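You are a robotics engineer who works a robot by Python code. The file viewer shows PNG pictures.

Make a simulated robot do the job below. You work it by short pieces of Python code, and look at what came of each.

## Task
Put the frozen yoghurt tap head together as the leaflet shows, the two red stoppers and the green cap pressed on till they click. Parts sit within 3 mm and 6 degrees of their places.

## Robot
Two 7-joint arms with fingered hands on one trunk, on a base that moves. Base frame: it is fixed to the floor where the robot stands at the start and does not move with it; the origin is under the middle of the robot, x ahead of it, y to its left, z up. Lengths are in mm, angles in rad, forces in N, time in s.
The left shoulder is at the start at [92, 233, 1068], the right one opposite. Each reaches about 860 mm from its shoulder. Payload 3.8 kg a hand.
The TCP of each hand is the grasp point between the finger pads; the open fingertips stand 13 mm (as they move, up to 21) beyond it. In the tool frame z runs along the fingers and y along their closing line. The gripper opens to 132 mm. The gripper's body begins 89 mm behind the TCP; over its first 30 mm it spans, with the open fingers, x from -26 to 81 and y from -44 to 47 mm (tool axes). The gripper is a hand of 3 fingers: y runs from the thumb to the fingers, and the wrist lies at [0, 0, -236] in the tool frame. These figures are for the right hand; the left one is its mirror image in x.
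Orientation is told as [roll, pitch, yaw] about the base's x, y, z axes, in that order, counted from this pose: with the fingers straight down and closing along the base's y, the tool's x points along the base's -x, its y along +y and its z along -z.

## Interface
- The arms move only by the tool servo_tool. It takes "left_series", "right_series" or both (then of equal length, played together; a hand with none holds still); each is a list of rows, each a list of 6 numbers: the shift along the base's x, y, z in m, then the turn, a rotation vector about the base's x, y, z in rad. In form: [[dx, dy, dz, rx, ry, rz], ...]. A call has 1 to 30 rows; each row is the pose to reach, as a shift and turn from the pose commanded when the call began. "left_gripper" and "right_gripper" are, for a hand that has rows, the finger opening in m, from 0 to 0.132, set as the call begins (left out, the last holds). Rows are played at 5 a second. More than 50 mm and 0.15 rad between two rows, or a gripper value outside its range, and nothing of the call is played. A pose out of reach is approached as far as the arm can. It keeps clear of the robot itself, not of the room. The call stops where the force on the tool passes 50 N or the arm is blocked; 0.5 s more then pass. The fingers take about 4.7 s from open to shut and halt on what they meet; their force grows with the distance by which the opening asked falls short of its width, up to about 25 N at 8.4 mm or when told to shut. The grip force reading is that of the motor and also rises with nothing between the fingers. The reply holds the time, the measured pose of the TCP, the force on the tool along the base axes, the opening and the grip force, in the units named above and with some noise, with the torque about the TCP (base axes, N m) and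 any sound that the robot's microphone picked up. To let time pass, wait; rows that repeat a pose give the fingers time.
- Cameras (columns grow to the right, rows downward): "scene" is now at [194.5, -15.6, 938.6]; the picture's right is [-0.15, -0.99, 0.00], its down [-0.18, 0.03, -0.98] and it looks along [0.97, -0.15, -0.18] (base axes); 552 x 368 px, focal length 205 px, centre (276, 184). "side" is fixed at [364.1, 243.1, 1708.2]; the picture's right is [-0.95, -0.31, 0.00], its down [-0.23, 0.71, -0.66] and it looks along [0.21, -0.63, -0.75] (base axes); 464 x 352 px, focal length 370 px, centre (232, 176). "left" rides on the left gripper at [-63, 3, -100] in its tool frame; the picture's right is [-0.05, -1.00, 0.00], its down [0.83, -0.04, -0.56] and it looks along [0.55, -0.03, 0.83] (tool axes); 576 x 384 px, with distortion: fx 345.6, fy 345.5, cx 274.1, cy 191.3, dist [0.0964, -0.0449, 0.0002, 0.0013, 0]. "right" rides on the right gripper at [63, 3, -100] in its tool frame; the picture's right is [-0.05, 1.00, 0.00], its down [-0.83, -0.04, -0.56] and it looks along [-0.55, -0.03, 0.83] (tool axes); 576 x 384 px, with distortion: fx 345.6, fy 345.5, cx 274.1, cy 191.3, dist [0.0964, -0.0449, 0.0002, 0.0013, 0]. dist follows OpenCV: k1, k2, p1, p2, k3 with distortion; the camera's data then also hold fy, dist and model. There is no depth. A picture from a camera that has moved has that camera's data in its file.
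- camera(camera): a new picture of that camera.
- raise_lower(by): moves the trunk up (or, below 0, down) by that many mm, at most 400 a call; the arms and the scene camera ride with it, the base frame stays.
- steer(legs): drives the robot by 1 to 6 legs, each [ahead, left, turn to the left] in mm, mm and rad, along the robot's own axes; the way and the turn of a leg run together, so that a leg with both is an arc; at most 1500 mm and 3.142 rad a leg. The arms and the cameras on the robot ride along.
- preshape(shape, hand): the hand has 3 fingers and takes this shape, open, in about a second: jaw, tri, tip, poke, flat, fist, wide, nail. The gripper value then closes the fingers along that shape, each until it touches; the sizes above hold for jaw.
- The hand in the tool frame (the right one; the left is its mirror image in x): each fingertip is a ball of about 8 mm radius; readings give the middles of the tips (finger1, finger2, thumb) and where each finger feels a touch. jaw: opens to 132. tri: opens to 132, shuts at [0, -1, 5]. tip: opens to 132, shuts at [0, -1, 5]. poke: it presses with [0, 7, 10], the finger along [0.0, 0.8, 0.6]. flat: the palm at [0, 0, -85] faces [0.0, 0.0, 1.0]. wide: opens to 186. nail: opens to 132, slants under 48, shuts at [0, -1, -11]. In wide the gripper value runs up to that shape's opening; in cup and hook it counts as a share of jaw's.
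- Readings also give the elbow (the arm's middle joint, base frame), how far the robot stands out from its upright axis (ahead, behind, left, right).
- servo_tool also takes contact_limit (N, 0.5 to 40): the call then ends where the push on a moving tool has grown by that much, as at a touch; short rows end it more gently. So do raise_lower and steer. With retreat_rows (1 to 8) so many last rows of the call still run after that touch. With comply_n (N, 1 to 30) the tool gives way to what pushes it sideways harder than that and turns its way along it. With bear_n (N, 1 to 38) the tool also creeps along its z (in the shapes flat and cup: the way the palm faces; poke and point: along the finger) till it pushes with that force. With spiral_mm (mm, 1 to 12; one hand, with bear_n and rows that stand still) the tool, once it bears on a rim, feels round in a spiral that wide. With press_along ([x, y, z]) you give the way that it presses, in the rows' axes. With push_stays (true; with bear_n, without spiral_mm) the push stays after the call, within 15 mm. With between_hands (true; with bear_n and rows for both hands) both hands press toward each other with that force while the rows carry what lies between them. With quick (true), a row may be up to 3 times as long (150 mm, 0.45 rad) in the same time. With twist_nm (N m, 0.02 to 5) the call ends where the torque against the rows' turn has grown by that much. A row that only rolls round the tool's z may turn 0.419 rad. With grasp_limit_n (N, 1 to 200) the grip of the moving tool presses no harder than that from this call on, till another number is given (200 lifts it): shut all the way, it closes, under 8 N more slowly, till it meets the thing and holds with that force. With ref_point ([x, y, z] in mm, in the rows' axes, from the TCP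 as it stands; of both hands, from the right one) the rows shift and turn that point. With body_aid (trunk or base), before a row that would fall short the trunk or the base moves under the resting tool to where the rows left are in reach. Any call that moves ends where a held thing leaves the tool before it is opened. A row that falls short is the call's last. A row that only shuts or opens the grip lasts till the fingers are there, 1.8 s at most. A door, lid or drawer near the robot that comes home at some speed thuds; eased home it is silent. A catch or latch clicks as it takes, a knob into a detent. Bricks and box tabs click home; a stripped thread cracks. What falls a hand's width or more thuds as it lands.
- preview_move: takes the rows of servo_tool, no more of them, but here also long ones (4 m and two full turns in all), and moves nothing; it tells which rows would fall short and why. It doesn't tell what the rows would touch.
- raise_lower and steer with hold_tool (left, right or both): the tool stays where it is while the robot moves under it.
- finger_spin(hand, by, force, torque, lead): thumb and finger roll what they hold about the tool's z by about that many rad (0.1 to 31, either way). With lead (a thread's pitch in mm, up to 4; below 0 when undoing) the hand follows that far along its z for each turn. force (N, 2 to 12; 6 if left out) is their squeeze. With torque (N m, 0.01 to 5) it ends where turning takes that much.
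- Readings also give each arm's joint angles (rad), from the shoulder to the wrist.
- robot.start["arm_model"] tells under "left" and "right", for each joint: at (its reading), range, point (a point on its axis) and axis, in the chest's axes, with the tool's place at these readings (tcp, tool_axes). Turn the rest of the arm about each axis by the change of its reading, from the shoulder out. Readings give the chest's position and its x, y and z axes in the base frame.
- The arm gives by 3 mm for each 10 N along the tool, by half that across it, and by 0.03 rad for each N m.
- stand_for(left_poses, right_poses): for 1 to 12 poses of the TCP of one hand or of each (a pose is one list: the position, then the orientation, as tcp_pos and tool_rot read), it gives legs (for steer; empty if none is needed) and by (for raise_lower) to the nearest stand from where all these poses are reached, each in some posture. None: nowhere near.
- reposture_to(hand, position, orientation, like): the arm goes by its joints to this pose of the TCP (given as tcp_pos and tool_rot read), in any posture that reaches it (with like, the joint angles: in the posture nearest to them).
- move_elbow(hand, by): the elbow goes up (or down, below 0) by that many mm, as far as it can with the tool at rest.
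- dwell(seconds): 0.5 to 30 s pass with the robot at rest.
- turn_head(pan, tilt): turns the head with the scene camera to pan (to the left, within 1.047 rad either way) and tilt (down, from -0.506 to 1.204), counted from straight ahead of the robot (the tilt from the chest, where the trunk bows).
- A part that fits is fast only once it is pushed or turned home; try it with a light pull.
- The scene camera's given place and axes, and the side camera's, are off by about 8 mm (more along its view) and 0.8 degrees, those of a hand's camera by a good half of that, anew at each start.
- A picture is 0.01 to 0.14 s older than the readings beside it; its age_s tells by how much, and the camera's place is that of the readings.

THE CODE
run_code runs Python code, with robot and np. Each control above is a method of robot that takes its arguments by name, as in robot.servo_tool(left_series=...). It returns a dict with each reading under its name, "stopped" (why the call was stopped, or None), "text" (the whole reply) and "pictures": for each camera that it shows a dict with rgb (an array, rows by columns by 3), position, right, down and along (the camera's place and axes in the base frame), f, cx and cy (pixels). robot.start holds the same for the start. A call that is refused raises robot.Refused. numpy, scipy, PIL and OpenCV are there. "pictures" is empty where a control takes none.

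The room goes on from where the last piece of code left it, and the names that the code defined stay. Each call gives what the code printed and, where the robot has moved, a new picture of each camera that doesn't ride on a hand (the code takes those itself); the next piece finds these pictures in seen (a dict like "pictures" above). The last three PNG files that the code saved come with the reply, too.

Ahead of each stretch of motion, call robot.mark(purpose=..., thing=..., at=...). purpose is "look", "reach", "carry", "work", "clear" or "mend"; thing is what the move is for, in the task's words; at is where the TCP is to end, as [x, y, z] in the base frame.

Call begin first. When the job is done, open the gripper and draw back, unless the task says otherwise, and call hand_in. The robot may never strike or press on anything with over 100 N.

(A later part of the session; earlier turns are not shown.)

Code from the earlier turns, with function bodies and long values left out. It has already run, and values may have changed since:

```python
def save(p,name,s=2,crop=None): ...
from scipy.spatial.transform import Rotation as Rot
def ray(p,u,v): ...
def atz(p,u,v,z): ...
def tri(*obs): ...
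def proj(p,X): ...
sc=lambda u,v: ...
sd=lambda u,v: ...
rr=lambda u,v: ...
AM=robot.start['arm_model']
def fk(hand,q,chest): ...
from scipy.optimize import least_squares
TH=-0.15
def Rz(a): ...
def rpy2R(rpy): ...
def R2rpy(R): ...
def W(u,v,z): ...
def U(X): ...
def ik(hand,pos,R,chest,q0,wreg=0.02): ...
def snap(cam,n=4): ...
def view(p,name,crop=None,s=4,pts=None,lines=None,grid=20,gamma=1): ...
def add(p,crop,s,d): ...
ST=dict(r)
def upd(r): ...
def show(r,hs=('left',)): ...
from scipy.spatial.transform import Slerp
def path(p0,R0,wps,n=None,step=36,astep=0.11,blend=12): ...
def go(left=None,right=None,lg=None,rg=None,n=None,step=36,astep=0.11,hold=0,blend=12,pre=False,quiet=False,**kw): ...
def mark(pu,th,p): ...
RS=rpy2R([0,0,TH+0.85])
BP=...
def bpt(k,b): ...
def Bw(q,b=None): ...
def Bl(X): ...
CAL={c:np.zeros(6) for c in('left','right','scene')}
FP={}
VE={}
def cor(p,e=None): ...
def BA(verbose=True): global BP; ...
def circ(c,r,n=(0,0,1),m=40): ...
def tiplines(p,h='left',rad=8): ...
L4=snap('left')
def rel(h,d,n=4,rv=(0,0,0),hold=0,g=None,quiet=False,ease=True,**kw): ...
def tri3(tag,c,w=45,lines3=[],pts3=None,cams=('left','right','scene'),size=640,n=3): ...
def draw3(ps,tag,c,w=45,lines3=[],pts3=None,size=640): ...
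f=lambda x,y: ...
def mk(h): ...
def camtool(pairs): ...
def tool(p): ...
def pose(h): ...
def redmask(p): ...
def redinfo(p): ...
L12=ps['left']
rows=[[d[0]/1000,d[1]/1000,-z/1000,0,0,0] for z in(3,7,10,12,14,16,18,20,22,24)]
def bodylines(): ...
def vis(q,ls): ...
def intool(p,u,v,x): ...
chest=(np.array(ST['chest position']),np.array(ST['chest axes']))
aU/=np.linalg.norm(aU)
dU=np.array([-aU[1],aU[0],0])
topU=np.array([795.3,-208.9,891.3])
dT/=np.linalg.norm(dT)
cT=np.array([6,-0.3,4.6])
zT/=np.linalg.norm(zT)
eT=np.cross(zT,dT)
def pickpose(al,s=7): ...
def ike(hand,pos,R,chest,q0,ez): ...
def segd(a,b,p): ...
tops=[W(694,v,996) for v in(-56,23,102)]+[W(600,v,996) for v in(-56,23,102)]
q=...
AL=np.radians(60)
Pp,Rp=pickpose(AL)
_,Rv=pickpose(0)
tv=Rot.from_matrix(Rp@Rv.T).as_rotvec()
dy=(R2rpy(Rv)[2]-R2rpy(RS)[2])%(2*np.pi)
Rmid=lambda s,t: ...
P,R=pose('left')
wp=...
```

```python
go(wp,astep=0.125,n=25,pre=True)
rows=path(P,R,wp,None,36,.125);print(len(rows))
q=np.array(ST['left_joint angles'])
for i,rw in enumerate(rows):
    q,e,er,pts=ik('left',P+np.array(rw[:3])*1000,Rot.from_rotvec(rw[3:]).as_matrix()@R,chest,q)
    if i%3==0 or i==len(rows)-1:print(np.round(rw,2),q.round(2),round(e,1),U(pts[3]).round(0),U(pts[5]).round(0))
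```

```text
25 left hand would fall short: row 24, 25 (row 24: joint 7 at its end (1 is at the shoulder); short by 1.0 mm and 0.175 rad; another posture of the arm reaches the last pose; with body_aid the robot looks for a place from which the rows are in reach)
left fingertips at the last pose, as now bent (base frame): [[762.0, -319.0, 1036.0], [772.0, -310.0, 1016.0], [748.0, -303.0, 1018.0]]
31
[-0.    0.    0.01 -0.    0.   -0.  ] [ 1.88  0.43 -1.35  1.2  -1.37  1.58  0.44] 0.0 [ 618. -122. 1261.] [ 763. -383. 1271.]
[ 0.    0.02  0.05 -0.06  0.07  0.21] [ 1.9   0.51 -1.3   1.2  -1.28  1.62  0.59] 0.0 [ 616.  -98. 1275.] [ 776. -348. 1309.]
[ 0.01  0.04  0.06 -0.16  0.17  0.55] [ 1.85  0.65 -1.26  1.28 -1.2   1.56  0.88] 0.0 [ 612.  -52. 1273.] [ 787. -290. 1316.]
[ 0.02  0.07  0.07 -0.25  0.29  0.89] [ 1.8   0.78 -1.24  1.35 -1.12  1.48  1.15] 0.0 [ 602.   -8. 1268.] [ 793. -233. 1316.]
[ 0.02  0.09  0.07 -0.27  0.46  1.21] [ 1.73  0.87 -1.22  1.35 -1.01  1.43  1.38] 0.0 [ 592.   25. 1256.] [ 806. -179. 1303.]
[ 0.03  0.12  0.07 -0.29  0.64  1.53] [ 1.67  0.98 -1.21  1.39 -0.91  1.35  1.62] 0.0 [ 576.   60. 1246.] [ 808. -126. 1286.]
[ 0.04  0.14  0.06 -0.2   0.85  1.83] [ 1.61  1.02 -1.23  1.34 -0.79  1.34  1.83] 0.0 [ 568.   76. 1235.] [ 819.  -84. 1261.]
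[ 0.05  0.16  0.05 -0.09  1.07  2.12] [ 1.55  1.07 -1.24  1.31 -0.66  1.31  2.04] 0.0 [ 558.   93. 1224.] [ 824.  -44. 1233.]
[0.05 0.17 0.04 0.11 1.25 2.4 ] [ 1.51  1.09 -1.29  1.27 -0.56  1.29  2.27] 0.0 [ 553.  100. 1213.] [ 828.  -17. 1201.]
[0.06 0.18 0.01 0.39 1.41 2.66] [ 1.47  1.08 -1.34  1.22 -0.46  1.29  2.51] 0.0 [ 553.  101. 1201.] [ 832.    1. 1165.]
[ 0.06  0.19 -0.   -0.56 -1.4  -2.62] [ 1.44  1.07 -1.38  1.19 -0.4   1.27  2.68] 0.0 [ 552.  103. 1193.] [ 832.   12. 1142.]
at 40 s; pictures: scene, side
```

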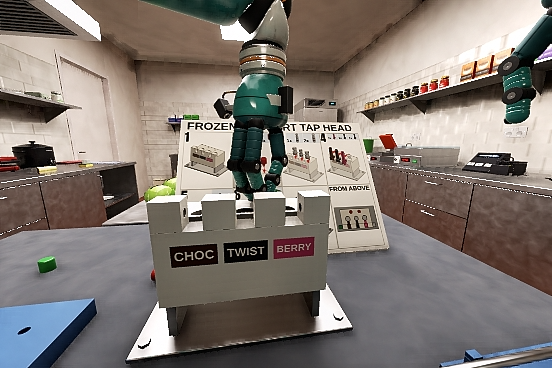

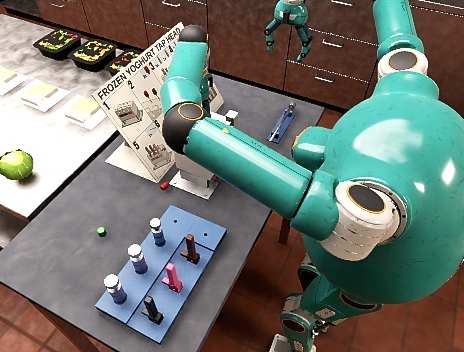

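```python
mark('clear','red stopper',P+[0,0,40])
r=rel('left',[0,0,0],n=1,g=26,hold=2,quiet=True)
mark('mend','red stopper',Pp)
r=go(wp[:4],astep=0.125);print(U(r['left_elbow']),r['chest position'])
```

```text
t 46.4 stopped: None
left uvz [ 789.5 -208.6 1075.8] rot [0.874, -0.265, 3.034] F [ 0.7  0.3 -0.2] M [-0.    0.02 -0.02] w 23.6 gf 0.1 tips [[-12.7, 21.5, 5.4], [11.7, 20.4, 6.0], [-0.1, -21.6, 3.5]] q [1.506, 1.086, -1.222, 1.302, -0.635, 1.299, 2.15]
  | left joints allow a turn about the tool's z of: [5.411, -1.396]
[ 551.95888761   99.29872299 1215.5       ] [205.1, -374.0, 1180.4]
at 46 s; pictures: scene, side
```

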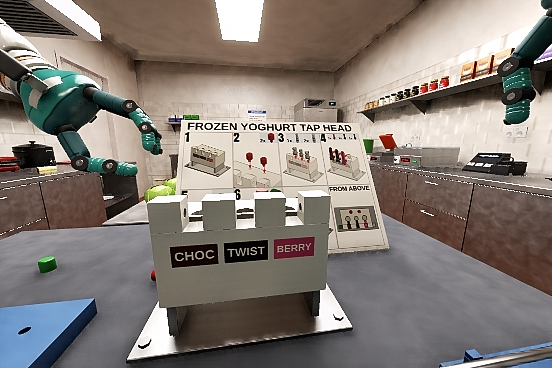

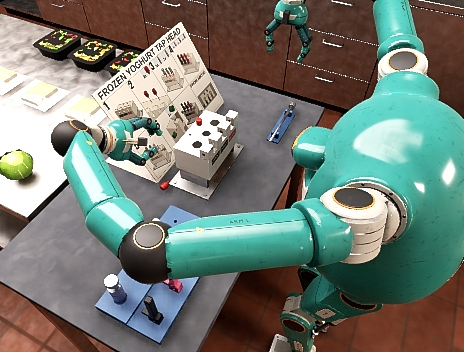

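```python
r=upd(robot.move_elbow(hand='left',by=80));show(r);print(U(r['left_elbow']))
chest=(np.array(ST['chest position']),np.array(ST['chest axes']))
hov=Pp+W(4,22,45)
wp2=[(Pp+W(5,28,125),Rmid(.92,.97)),(Pp+W(5,28,85),Rp),(hov,Rp)]
go(wp2+[(Pp,Rp)],pre=True)
def sim(h,wps,every=3):
    P,R=pose(h);chest=(np.array(ST['chest position']),np.array(ST['chest axes']));rows=path(P,R,wps);q=np.array(ST[h+'_joint angles'])
    for i,rw in enumerate(rows):
        q,e,er,pts=ik(h,P+np.array(rw[:3])*1000,Rot.from_rotvec(rw[3:]).as_matrix()@R,chest,q)
        if i%every==0 or i==len(rows)-1:print(q.round(2),round(e,1),U(pts[3]).round(0),U(pts[5]).round(0),round(min(segd(pts[3],pts[5],t) for t in tops)))
sim('left',wp2+[(Pp,Rp)])
```

```text
t 48.0 stopped: None
left uvz [ 789.6 -208.8 1075.7] rot [0.873, -0.264, 3.032] F [ 0.3  0.  -0.3] M [ 0.    0.   -0.03] w 23.6 gf 0.1 tips [[-12.7, 21.5, 5.4], [11.7, 20.4, 6.0], [-0.1, -21.6, 3.5]] q [1.897, 1.082, -1.922, 1.297, -0.147, 1.176, 1.829]
[ 551.98807185   73.00786625 1298.4       ]
13 every row is in reach
left fingertips at the last pose, as now bent (base frame): [[759.0, -349.0, 911.0], [772.0, -342.0, 892.0], [731.0, -323.0, 887.0]]
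[ 1.89  1.08 -1.92  1.29 -0.14  1.18  1.84] 0.0 [ 553.   74. 1295.] [ 824.  -26. 1219.] 251
[ 1.83  1.06 -1.96  1.24 -0.05  1.2   2.  ] 0.0 [ 558.   75. 1278.] [ 830.   -6. 1183.] 221
[ 1.77  1.04 -2.    1.19  0.04  1.22  2.17] 0.0 [ 564.   75. 1258.] [ 832.   13. 1141.] 188
[ 1.66  0.96 -2.03  1.12  0.11  1.2   2.27] 0.0 [ 576.   65. 1223.] [ 831.   12. 1077.] 139
[ 1.56  0.86 -2.02  1.07  0.13  1.13  2.2 ] 0.0 [ 587.   48. 1184.] [ 827.  -13. 1017.] 94
at 48 s; pictures: scene, side
```

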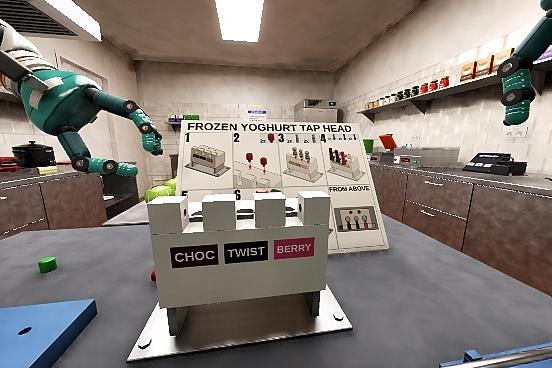

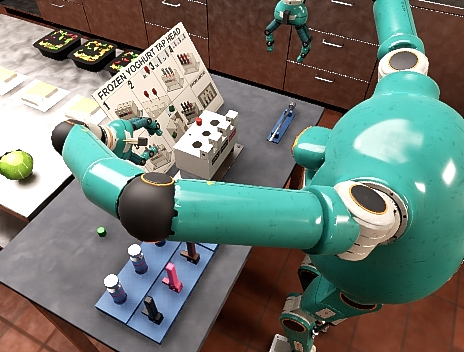

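```python
r=go(wp2,step=25,hold=1);print(U(r['left_elbow']))
sim('left',[(Pp,Rp)])
aW=Rz(TH)@aU;topW=Rz(TH)@topU
def stopl(top,a): return [circ(top+a*s,r_,a) for s,r_ in((0,7.5),(1.5,9),(18,9),(30,2.6))]
ps,_=tri3('a.png',topW+[0,0,20],60,stopl(topW,aW),cams=('left','scene'),size=800)
L14=ps['left'];q=cor(L14)
view(L14,'b.png',None,2.5,lines=vis(q,bodylines()+stopl(topW,aW)),pts=proj(q,[Bw(bpt(k,BP)) for k in('plBL','plFL','botL','botBL','plBR')]))
```

```text
t 50.9 stopped: None
left uvz [ 796.5 -193.5  942.6] rot [0.618, -0.913, -2.623] F [0.3 0.7 0.3] M [ 0.01 -0.02  0.  ] w 23.6 gf 0.1 tips [[-12.7, 21.5, 5.4], [11.7, 20.4, 6.0], [-0.1, -21.6, 3.5]] q [1.637, 0.941, -2.042, 1.105, 0.127, 1.194, 2.241]
  | left joints allow a turn about the tool's z of: [5.76, -0.873]
[ 579.34442922   61.97202864 1215.1       ]
[ 1.63  0.94 -2.04  1.11  0.13  1.18  2.24] 0.0 [ 580.   60. 1211.] [ 830.    6. 1055.] 122
[ 1.57  0.87 -2.03  1.08  0.14  1.13  2.2 ] 0.0 [ 588.   47. 1186.] [ 827.  -13. 1017.] 95
left crop (152, 46) s 3.008
scene crop (114, 223) s 10.526
at 51 s; pictures: scene, side, a.png, b.png
```

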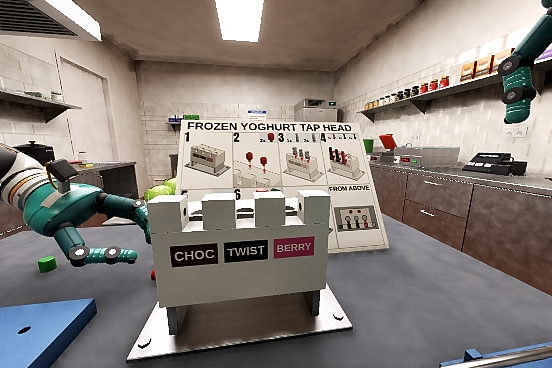

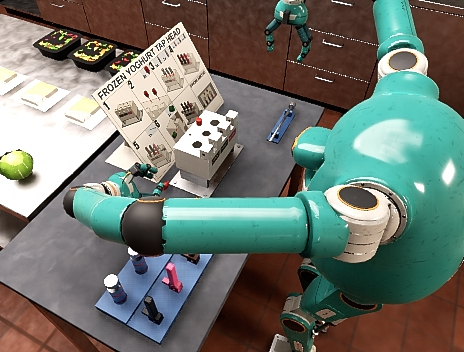

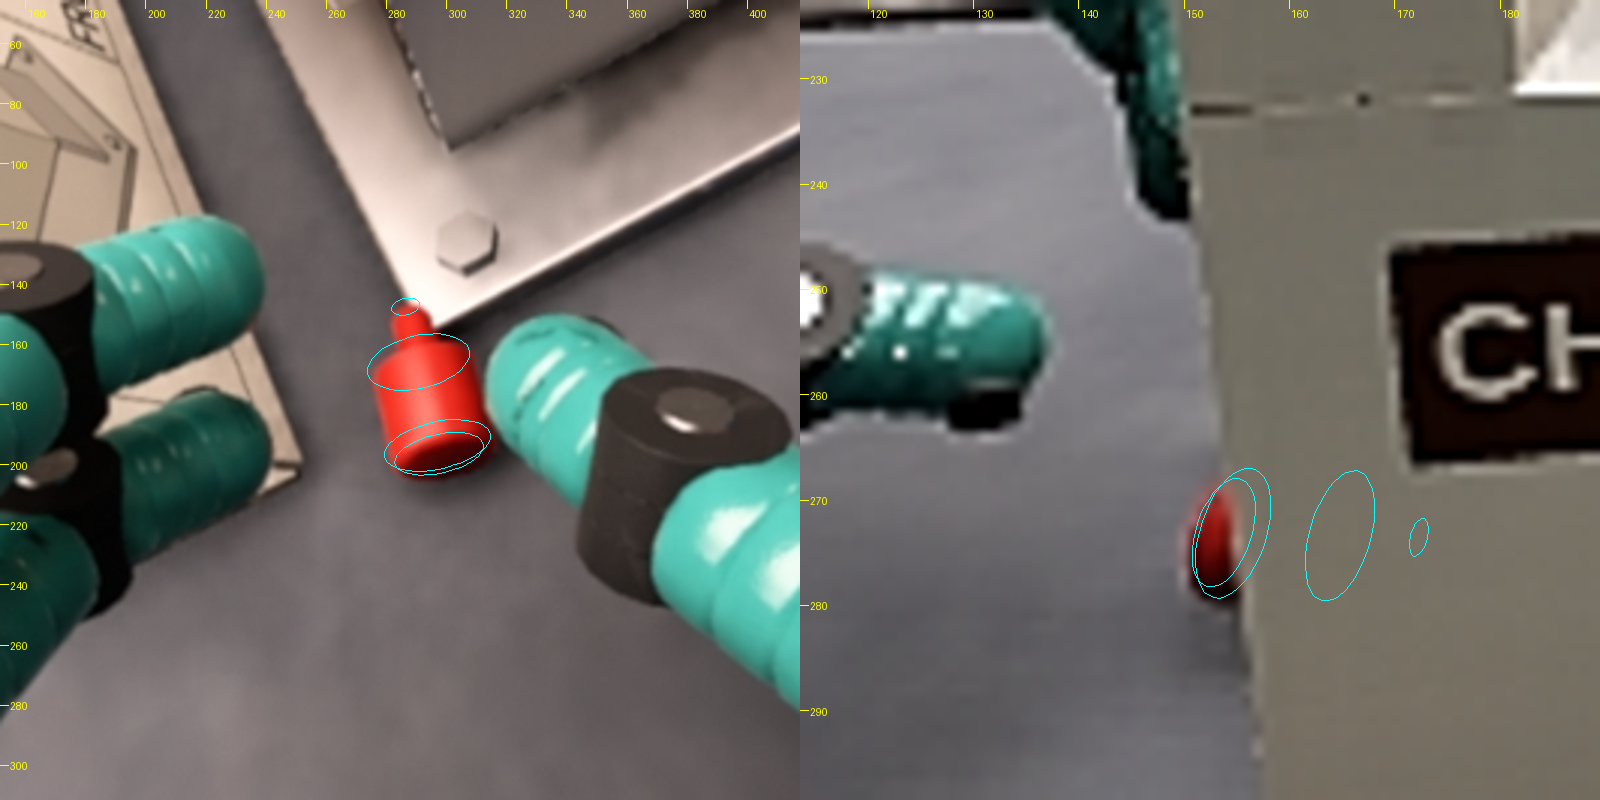

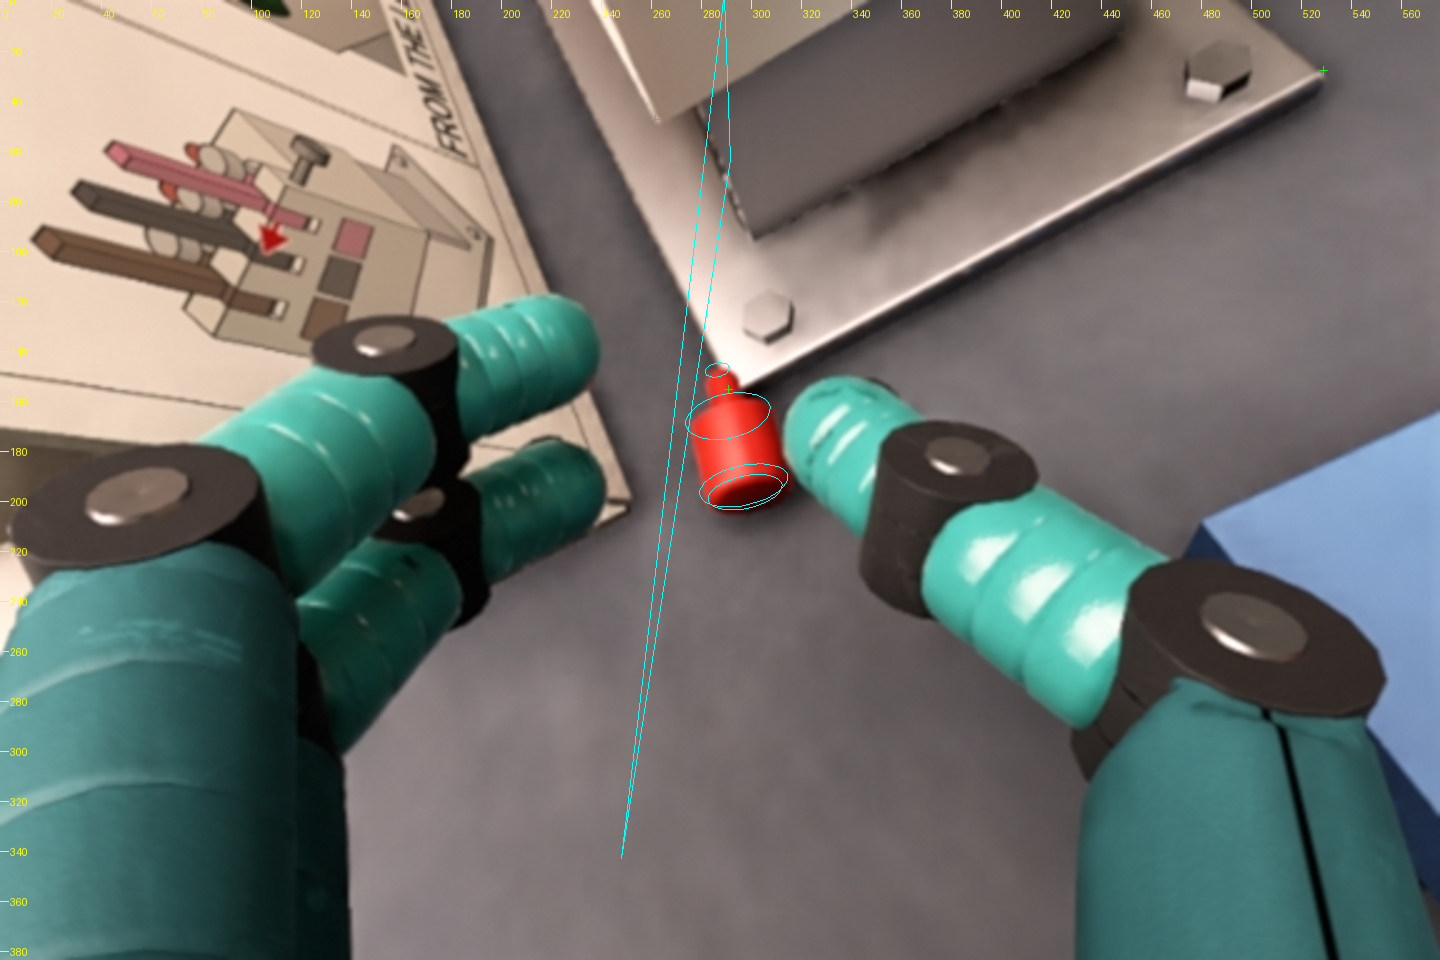

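```python
corr=W(-0.6,0.5,0);topW=topW+corr;Pp=Pp+corr
r=go([(Pp+W(2,10,18),Rp),(Pp+W(0.5,2,5),Rp),(Pp,Rp)],lg=18,n=9,blend=4,contact_limit=2.5);print(U(r['left_elbow']))
ps,_=tri3('a.png',topW+[0,0,5],45,stopl(topW,aW),cams=('left','scene'),size=800)
L15=ps['left'];q=cor(L15);P,R=tool(L15);print(U(P),U(Pp))
view(L15,'b.png',None,2.5,lines=vis(q,stopl(topW,aW)),pts=proj(q,[Bw(bpt(k,BP)) for k in('plBL','plFL','botBL')]+[FP['trBR']]))
```

```text
t 53.4 stopped: None
left uvz [ 792.4 -213.5  899.1] rot [0.619, -0.916, -2.626] F [-1.2 -0.4  1.3] M [-0.02  0.02 -0.02] w 16.5 gf 0.1 tips [[-11.3, 17.2, 4.7], [11.9, 16.9, 4.0], [0.3, -17.0, 4.2]] q [1.559, 0.869, -2.019, 1.07, 0.133, 1.14, 2.197]
  | left_touch: [-, -, [5.7, -19.7, 15.5]]
  | left joints allow a turn about the tool's z of: [5.76, -1.047]
[ 588.00031434   46.18831385 1185.3       ]
left crop (148, 66) s 3.125
scene crop (124, 242) s 14.286
[ 792.14345537 -212.72332946  899.15334672] [ 791.42640764 -213.73234619  898.44836668]
at 53 s; pictures: scene, side, a.png, b.png
```

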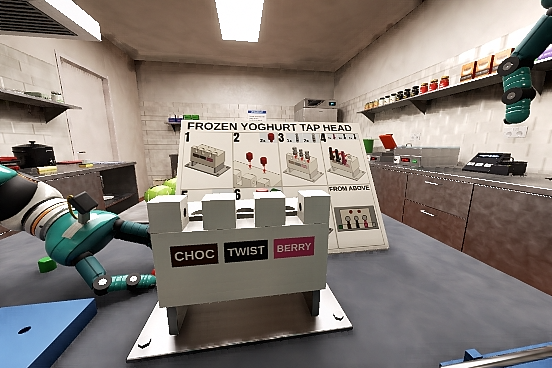

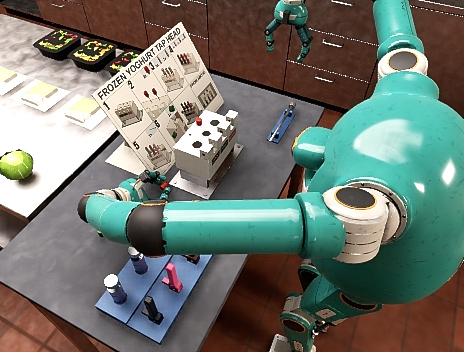

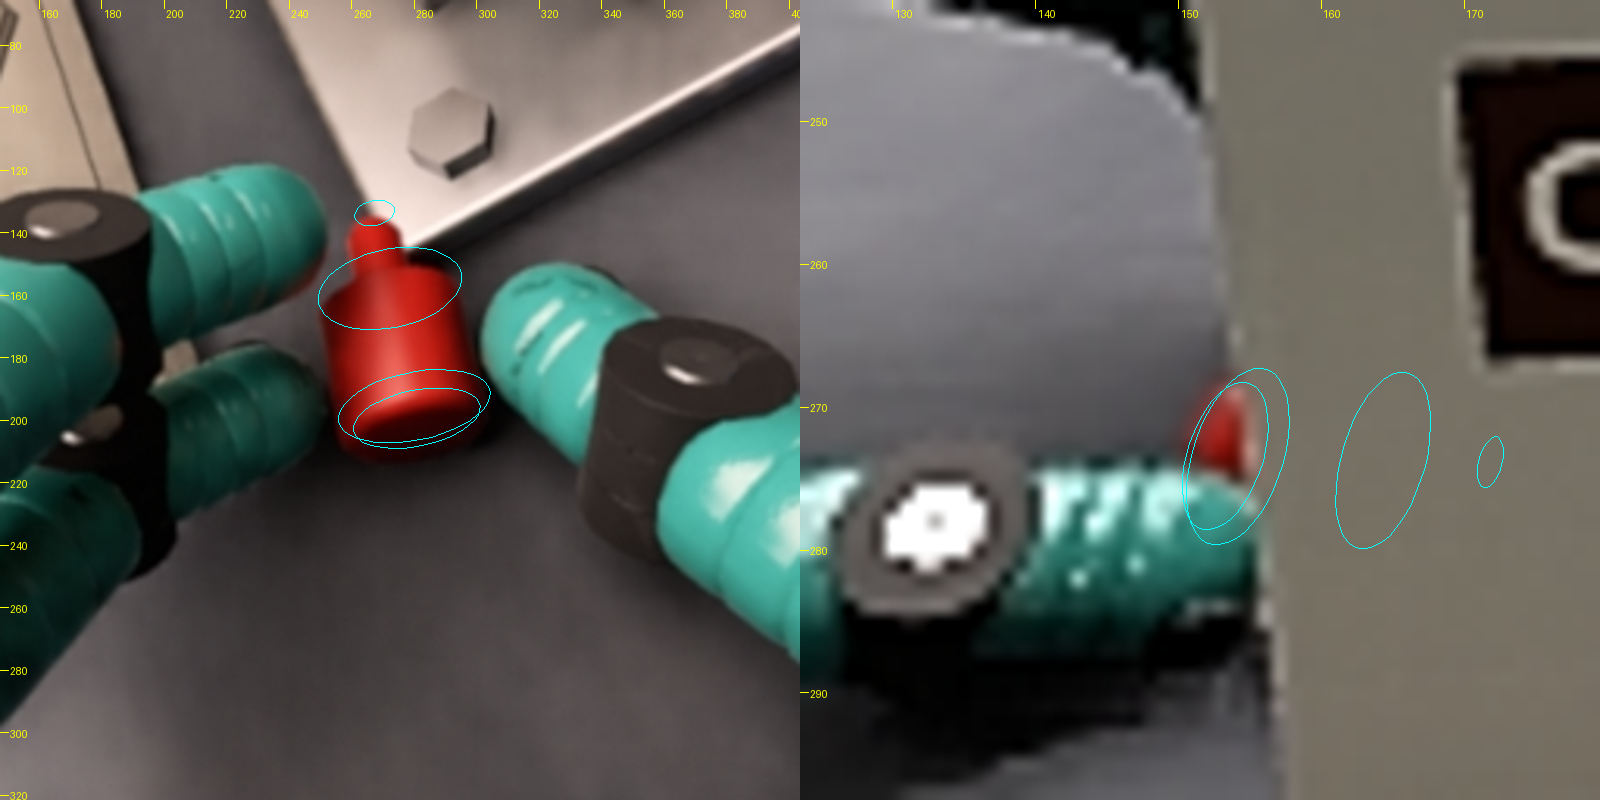

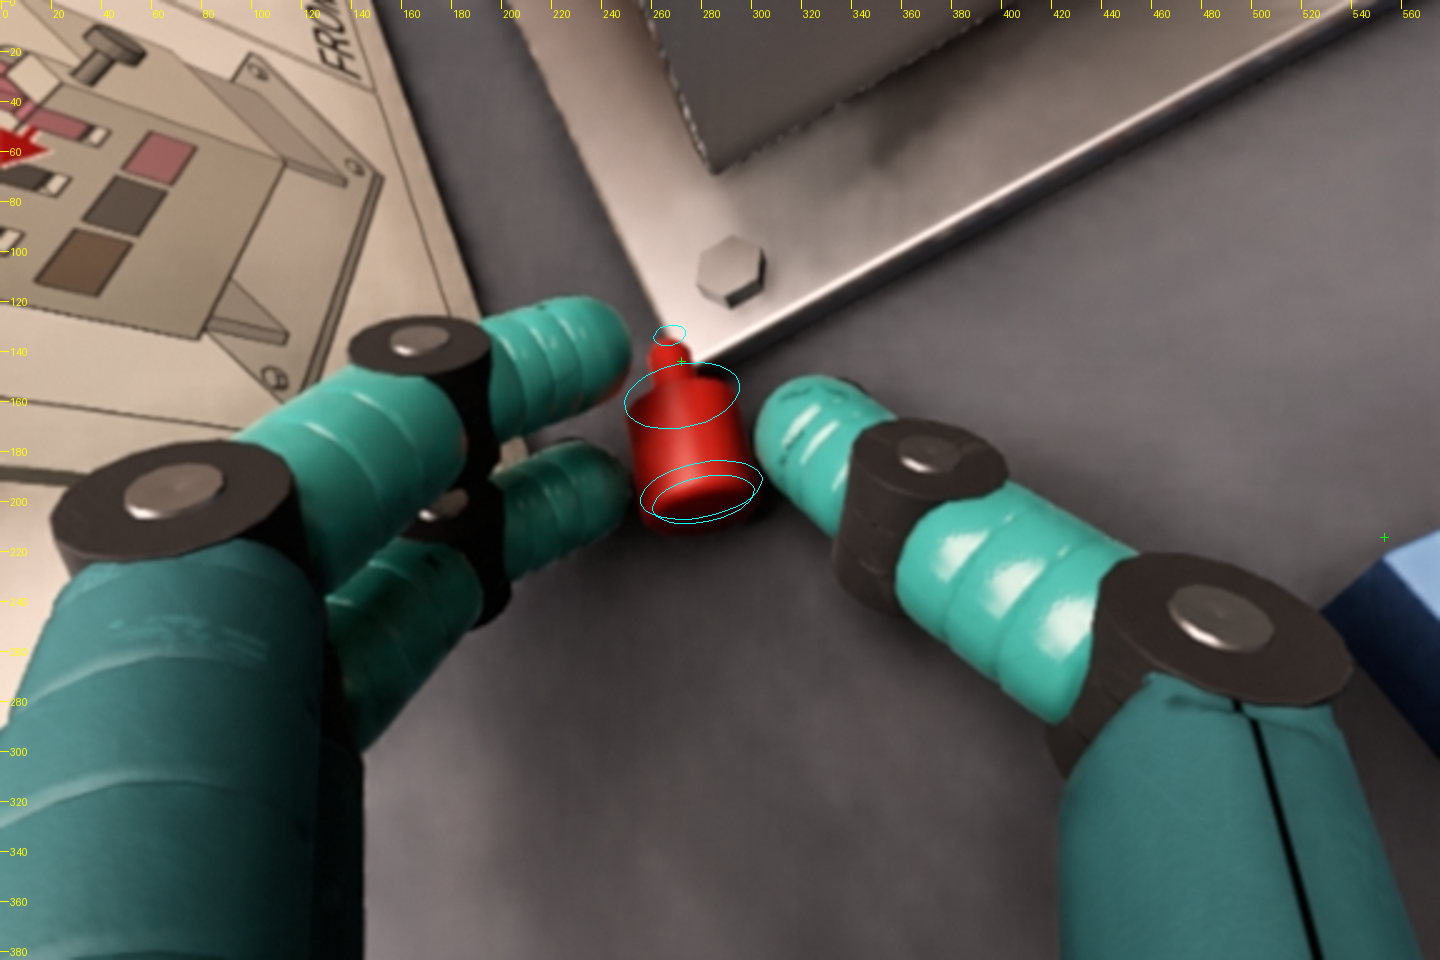

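```python
tz=(R@np.array([5.7,-19.7,15.5]))[2];print('table from touch',P[2]+tz)
for t in ST['left_fingertips']+[[12,13.5,4.5],[0,-14.3,4.2]]: print(U(P+R@np.array(t)).round(1),((R@np.array(t))[2]-tz).round(1))
def pnp(p,obs,st=1.5,sr=0.002):
    X=np.array([o[0] for o in obs]);uv=np.array([o[1] for o in obs])
    s=least_squares(lambda e:np.r_[(proj(cor(p,CAL[p['cam']]+e),X)-uv).ravel()/.5,e/np.r_[[st]*3,[sr]*3]],np.zeros(6),x_scale='jac')
    VE[id(p)]=s.x;return s.x,s.fun[:-6]*.5
def ttool(p):
    P,R=tool(p);q0=cor(p,CAL[p['cam']]);q=cor(p)
    M0=np.array([q0['right'],q0['down'],q0['along']]).T;M=np.array([q['right'],q['down'],q['along']]).T;Q=Rot.from_matrix(M@np.linalg.inv(M0)).as_matrix()
    return q['position']+Q@(P-q0['position']),Q@R
print(pnp(L15,[(FP['trBR'],(1383/2.5-.5,556/2.5-.5)),(topW+aW*18,(272.3,163.2)),(topW+aW*1.5,(279.6,200.6))]))
print(U(ttool(L15)[0]))
```

```text
table from touch 879.9211483923314
[ 800.9 -227.2  911.9] 31.9
[ 811.9 -217.7  893.8] 13.8
[ 777.  -210.1  890.8] 10.9
[ 808.9 -216.9  892.2] 12.3
[ 779.2 -211.2  892. ] 12.1
(array([ 0.17499363, -1.72606255,  0.05306662,  0.00003101, -0.00008031, -0.00076363]), array([-0.00207472, -0.15553845, -0.16963457, -0.13084758,  0.17110298,  0.2899859 ]))
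[ 791.23589057 -214.08433355  899.74265537]
at 53 s; pictures: none, as the robot has not moved
```

```python
r=rel('left',W(0.3,0.4,0),n=1,g=6,hold=5,grasp_limit_n=6)
L16=snap('left');view(L16,'a.png',(170,90,390,270),5.5)
```

```text
t 55.0 stopped: None
left uvz [ 791.8 -213.3  896.7] rot [0.619, -0.914, -2.624] F [0.2 0.6 0.5] M [ 0.   -0.01  0.03] w 8.7 gf 5.7 tips [[-12.0, 7.4, 3.2], [11.2, 14.6, 6.1], [0.7, -13.7, 3.7]] q [1.559, 0.869, -2.019, 1.07, 0.131, 1.138, 2.197]
  | left_mean force: [0.2, 0.05, -0.09]
  | left_touch: [-, [10.6, 9.1, 6.5], [3.9, -6.6, 5.6]]
  | right_mean force: [-0.07, -0.07, 0.0]
  | left joints allow a turn about the tool's z of: [5.76, -1.047]
at 55 s; pictures: scene, side, a.png
```

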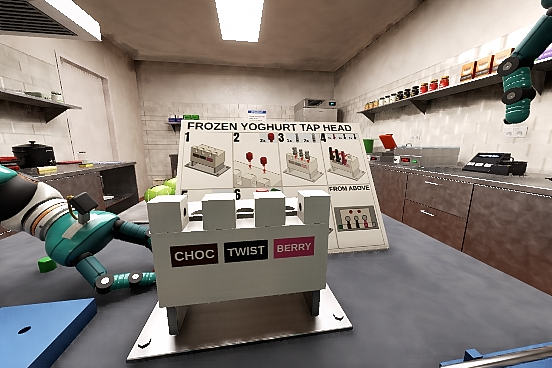

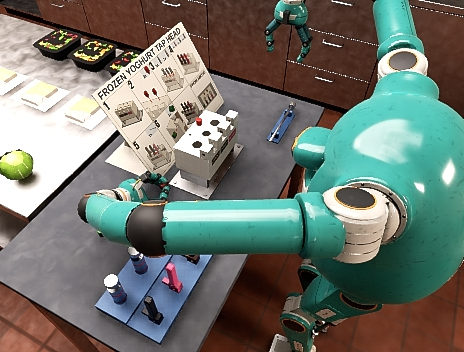

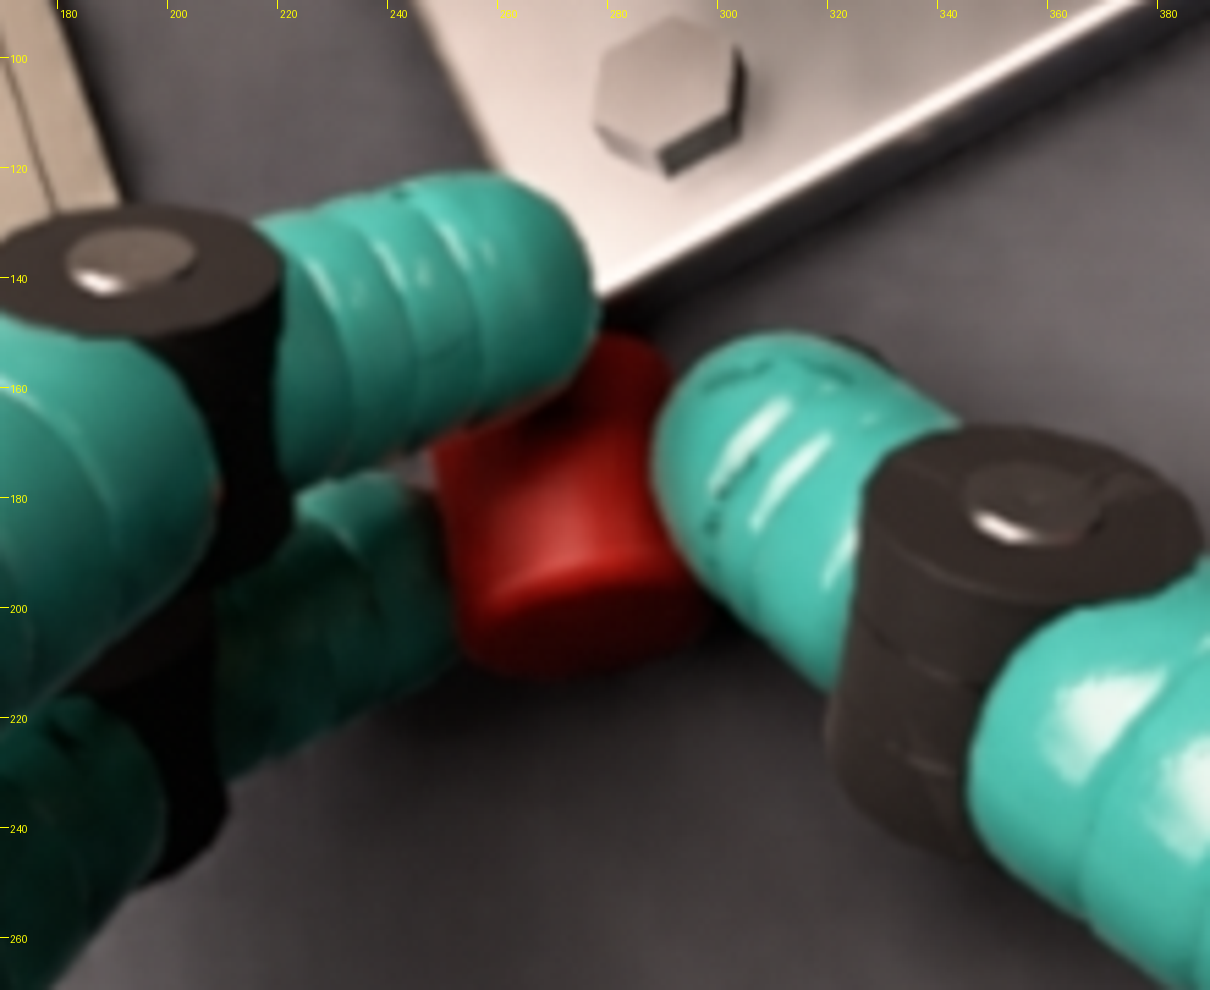

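```python
print(redinfo(L16))
r=rel('left',W(0,2,6),n=3,hold=1)
L17=snap('left');print(redinfo(L17))
import time; time.sleep(2.5)
L18=snap('left');print(redinfo(L18),L18['r'].keys())
view(L18,'a.png',(170,90,390,270),5.5)
```

```text
(2127, 272.29, 185.22, 248, 297, 149, 213)
t 55.9 stopped: None
left uvz [ 790.8 -209.7  903.8] rot [0.619, -0.914, -2.622] F [ 0.2 -0.3 -0.7] M [0.   0.   0.02] w 8.7 gf 5.6 tips [[-12.0, 7.4, 3.2], [11.2, 14.6, 6.1], [0.7, -13.7, 3.7]] q [1.569, 0.881, -2.021, 1.08, 0.129, 1.141, 2.204]
  | left_touch: [-, [10.8, 9.2, 6.1], [2.8, -7.2, 5.2]]
  | left joints allow a turn about the tool's z of: [5.76, -1.047]
(2117, 272.91, 185.71, 248, 299, 150, 213)
(2120, 272.89, 185.73, 247, 299, 150, 213) dict_keys(['stopped', 'text', 'taken', 'pictures'])
at 56 s; pictures: scene, side, a.png
```

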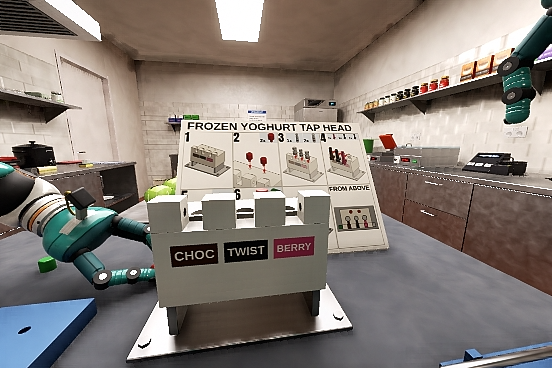

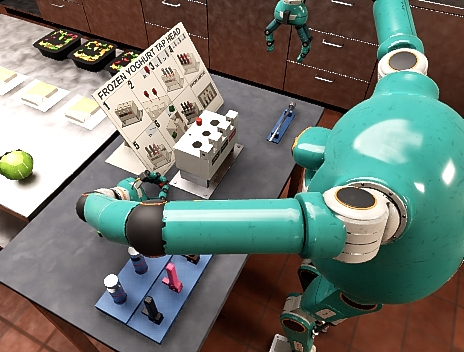

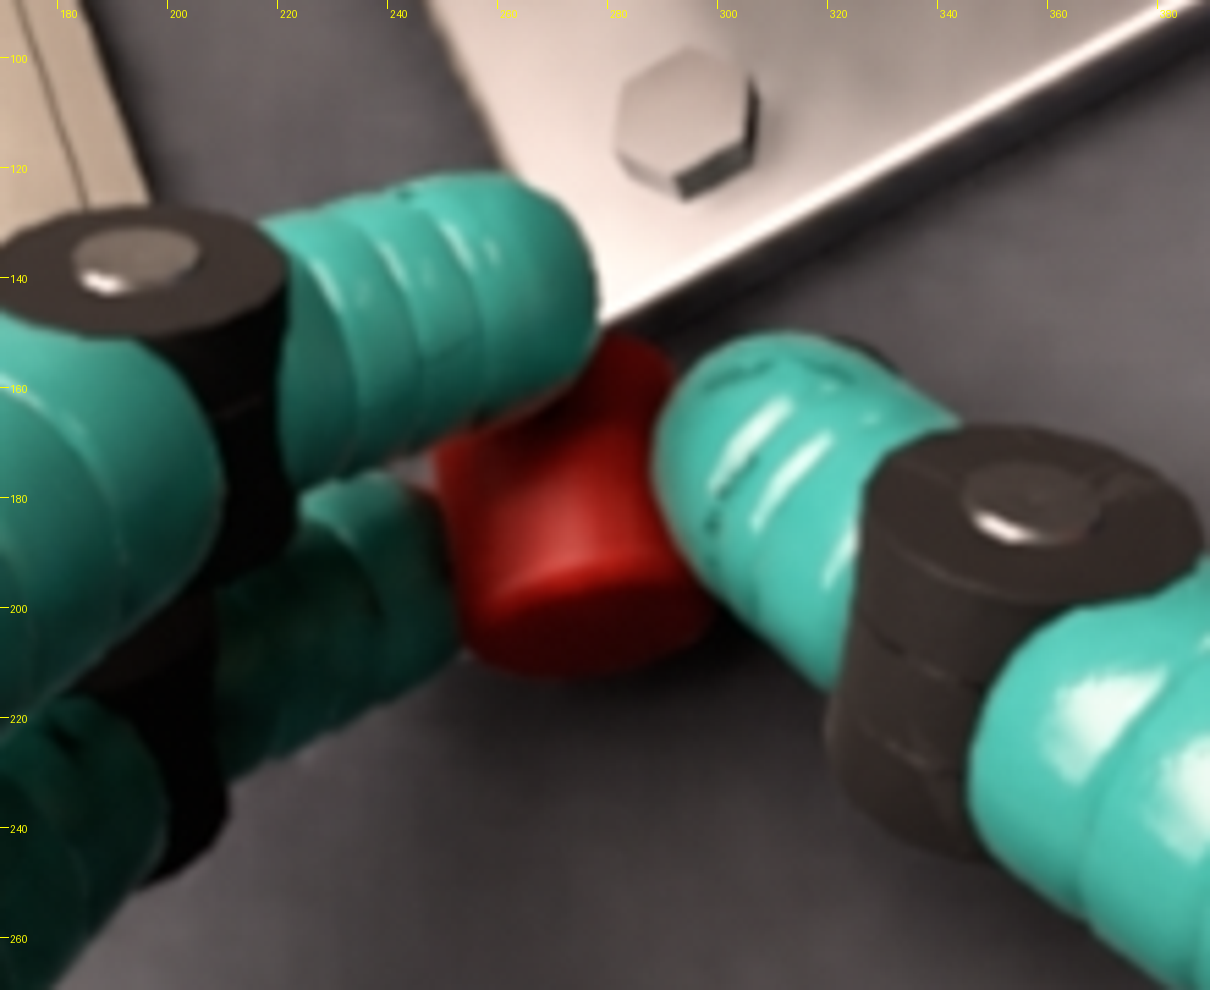

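```python
P,R=ttool(L15);topT=R.T@(topW-P)+np.array([0.4,0.9,0]);aT=R.T@aW;print(topT,aT)
d2=dT-aT*(dT@aT);d2/=np.linalg.norm(d2)
dW=W(-1,0,0);dn=np.array([0,0,-1.])
Rpl=np.array([dW,dn,np.cross(dW,dn)]).T@np.array([d2,aT,np.cross(d2,aT)]);print(R2rpy(Rpl),U(Rpl[:,2]))
HL=Bw(bpt('sL',BP))
def between(Ra,Rb,s,sign):
    ax=np.cross(Ra[:,2],Rb[:,2]);an=np.arctan2(np.linalg.norm(ax),Ra[:,2]@Rb[:,2]);ax=ax/(np.linalg.norm(ax)+1e-12)*an
    M=(Rot.from_rotvec(ax).as_matrix()@Ra).T@Rb;tw=np.arctan2(M[1,0],M[0,0])
    if sign and tw*sign<0: tw+=sign*2*np.pi
    return Rot.from_rotvec(ax*s).as_matrix()@Ra@Rz(tw*s)
P,R=pose('left')
Ppl=HL+[0,0,30+20]-Rpl@topT
wpa=[(P+W(2,20,40),Rp),(W(790,-185,1010),between(Rp,Rpl,.15,1)),(W(778,-210,1065),between(Rp,Rpl,.5,1)),(W(768,-275,1075),between(Rp,Rpl,.8,1)),(Ppl,Rpl)]
print(len(path(P,R,wpa,None,36,.125)),U(Ppl));sim('left',wpa);go(wpa,n=25,pre=True)
```

```text
[10.89198116 -1.13695088 -1.16588771] [-0.46205956  0.18662186  0.86699091]
[-0.21201737  0.48031614  0.95260549] [-0.01605873 -0.49806513 -0.86699091]
28 [ 766.16869818 -321.3772443  1054.7350704 ]
[ 1.59  0.9  -2.02  1.1   0.13  1.14  2.21] 0.0 [ 584.   54. 1195.] [ 827.   -5. 1030.] 103
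[ 1.7   1.01 -2.02  1.19  0.05  1.17  2.14] 0.0 [ 570.   73. 1237.] [ 826.    9. 1097.] 152
[ 1.79  1.08 -1.97  1.28 -0.06  1.15  1.95] 0.0 [ 556.   84. 1265.] [ 821.    4. 1149.] 191
[ 1.82  1.1  -1.93  1.32 -0.16  1.13  1.74] 0.0 [ 553.   84. 1276.] [ 818.  -12. 1178.] 214
[ 1.86  1.12 -1.88  1.38 -0.27  1.11  1.53] 0.0 [ 547.   86. 1288.] [ 810.  -29. 1205.] 236
[ 1.89  1.15 -1.83  1.45 -0.37  1.07  1.33] 0.0 [ 540.   90. 1298.] [ 799.  -44. 1231.] 256
[ 1.91  1.11 -1.78  1.48 -0.47  1.05  1.13] 0.0 [ 547.   79. 1302.] [ 795.  -77. 1245.] 266
[ 1.93  1.08 -1.74  1.52 -0.57  1.03  0.94] 0.0 [ 553.   68. 1307.] [ 788. -110. 1258.] 276
[ 1.94  1.03 -1.7   1.55 -0.67  1.    0.75] 0.0 [ 560.   56. 1310.] [ 778. -144. 1266.] 285
[ 1.94  0.96 -1.67  1.55 -0.78  0.99  0.54] 0.0 [ 572.   36. 1307.] [ 775. -180. 1263.] 286
[ 1.94  0.91 -1.65  1.55 -0.85  0.98  0.41] 0.0 [ 579.   22. 1305.] [ 770. -204. 1260.] 288
25 every row is in reach
left fingertips at the last pose, as now bent (base frame): [[708.0, -421.0, 1044.0], [690.0, -436.0, 1052.0], [720.0, -440.0, 1053.0]]
at 56 s; pictures: scene, side
```

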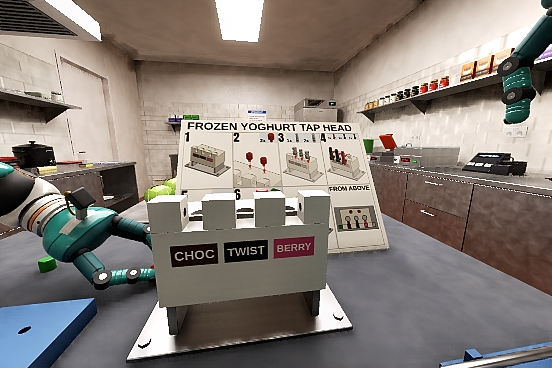

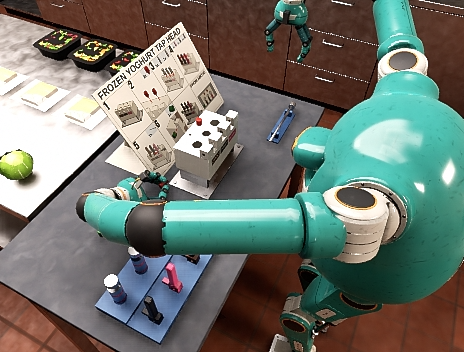

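```python
mark('mend','red stopper',Ppl-[0,0,27])
r=go(wpa,n=29,hold=1,astep=.125)
P,R=pose('left')
ps,_=tri3('a.png',HL+[0,0,25],40,stopl(P+R@topT,R@aT)+[circ(HL,3.8)],cams=('left','scene'),size=800)
L19=ps['left'];S19=ps['scene'];q=cor(L19);print(redinfo(L19))
view(L19,'b.png',None,2.5,lines=vis(q,bodylines()))
```

```text
t 62.0 stopped: None
left uvz [ 764.9 -320.9 1054.5] rot [-0.216, 0.483, 0.96] F [-0.1 -0.4 -0.3] M [-0.   -0.04  0.  ] w 8.8 gf 5.5 tips [[-12.0, 7.4, 3.2], [12.0, 13.4, 5.9], [0.7, -13.7, 3.7]] q [1.916, 0.918, -1.639, 1.559, -0.864, 0.977, 0.414]
  | left_touch: [-, [9.7, 8.6, 5.5], [2.7, -7.2, 4.5]]
  | left joints allow a turn about the tool's z of: [3.491, -3.316]
left crop (168, 47) s 4.0
scene crop (197, 158) s 14.286
(2030, 275.8, 185.33, 252, 303, 149, 213)
at 62 s; pictures: scene, side, a.png, b.png
```

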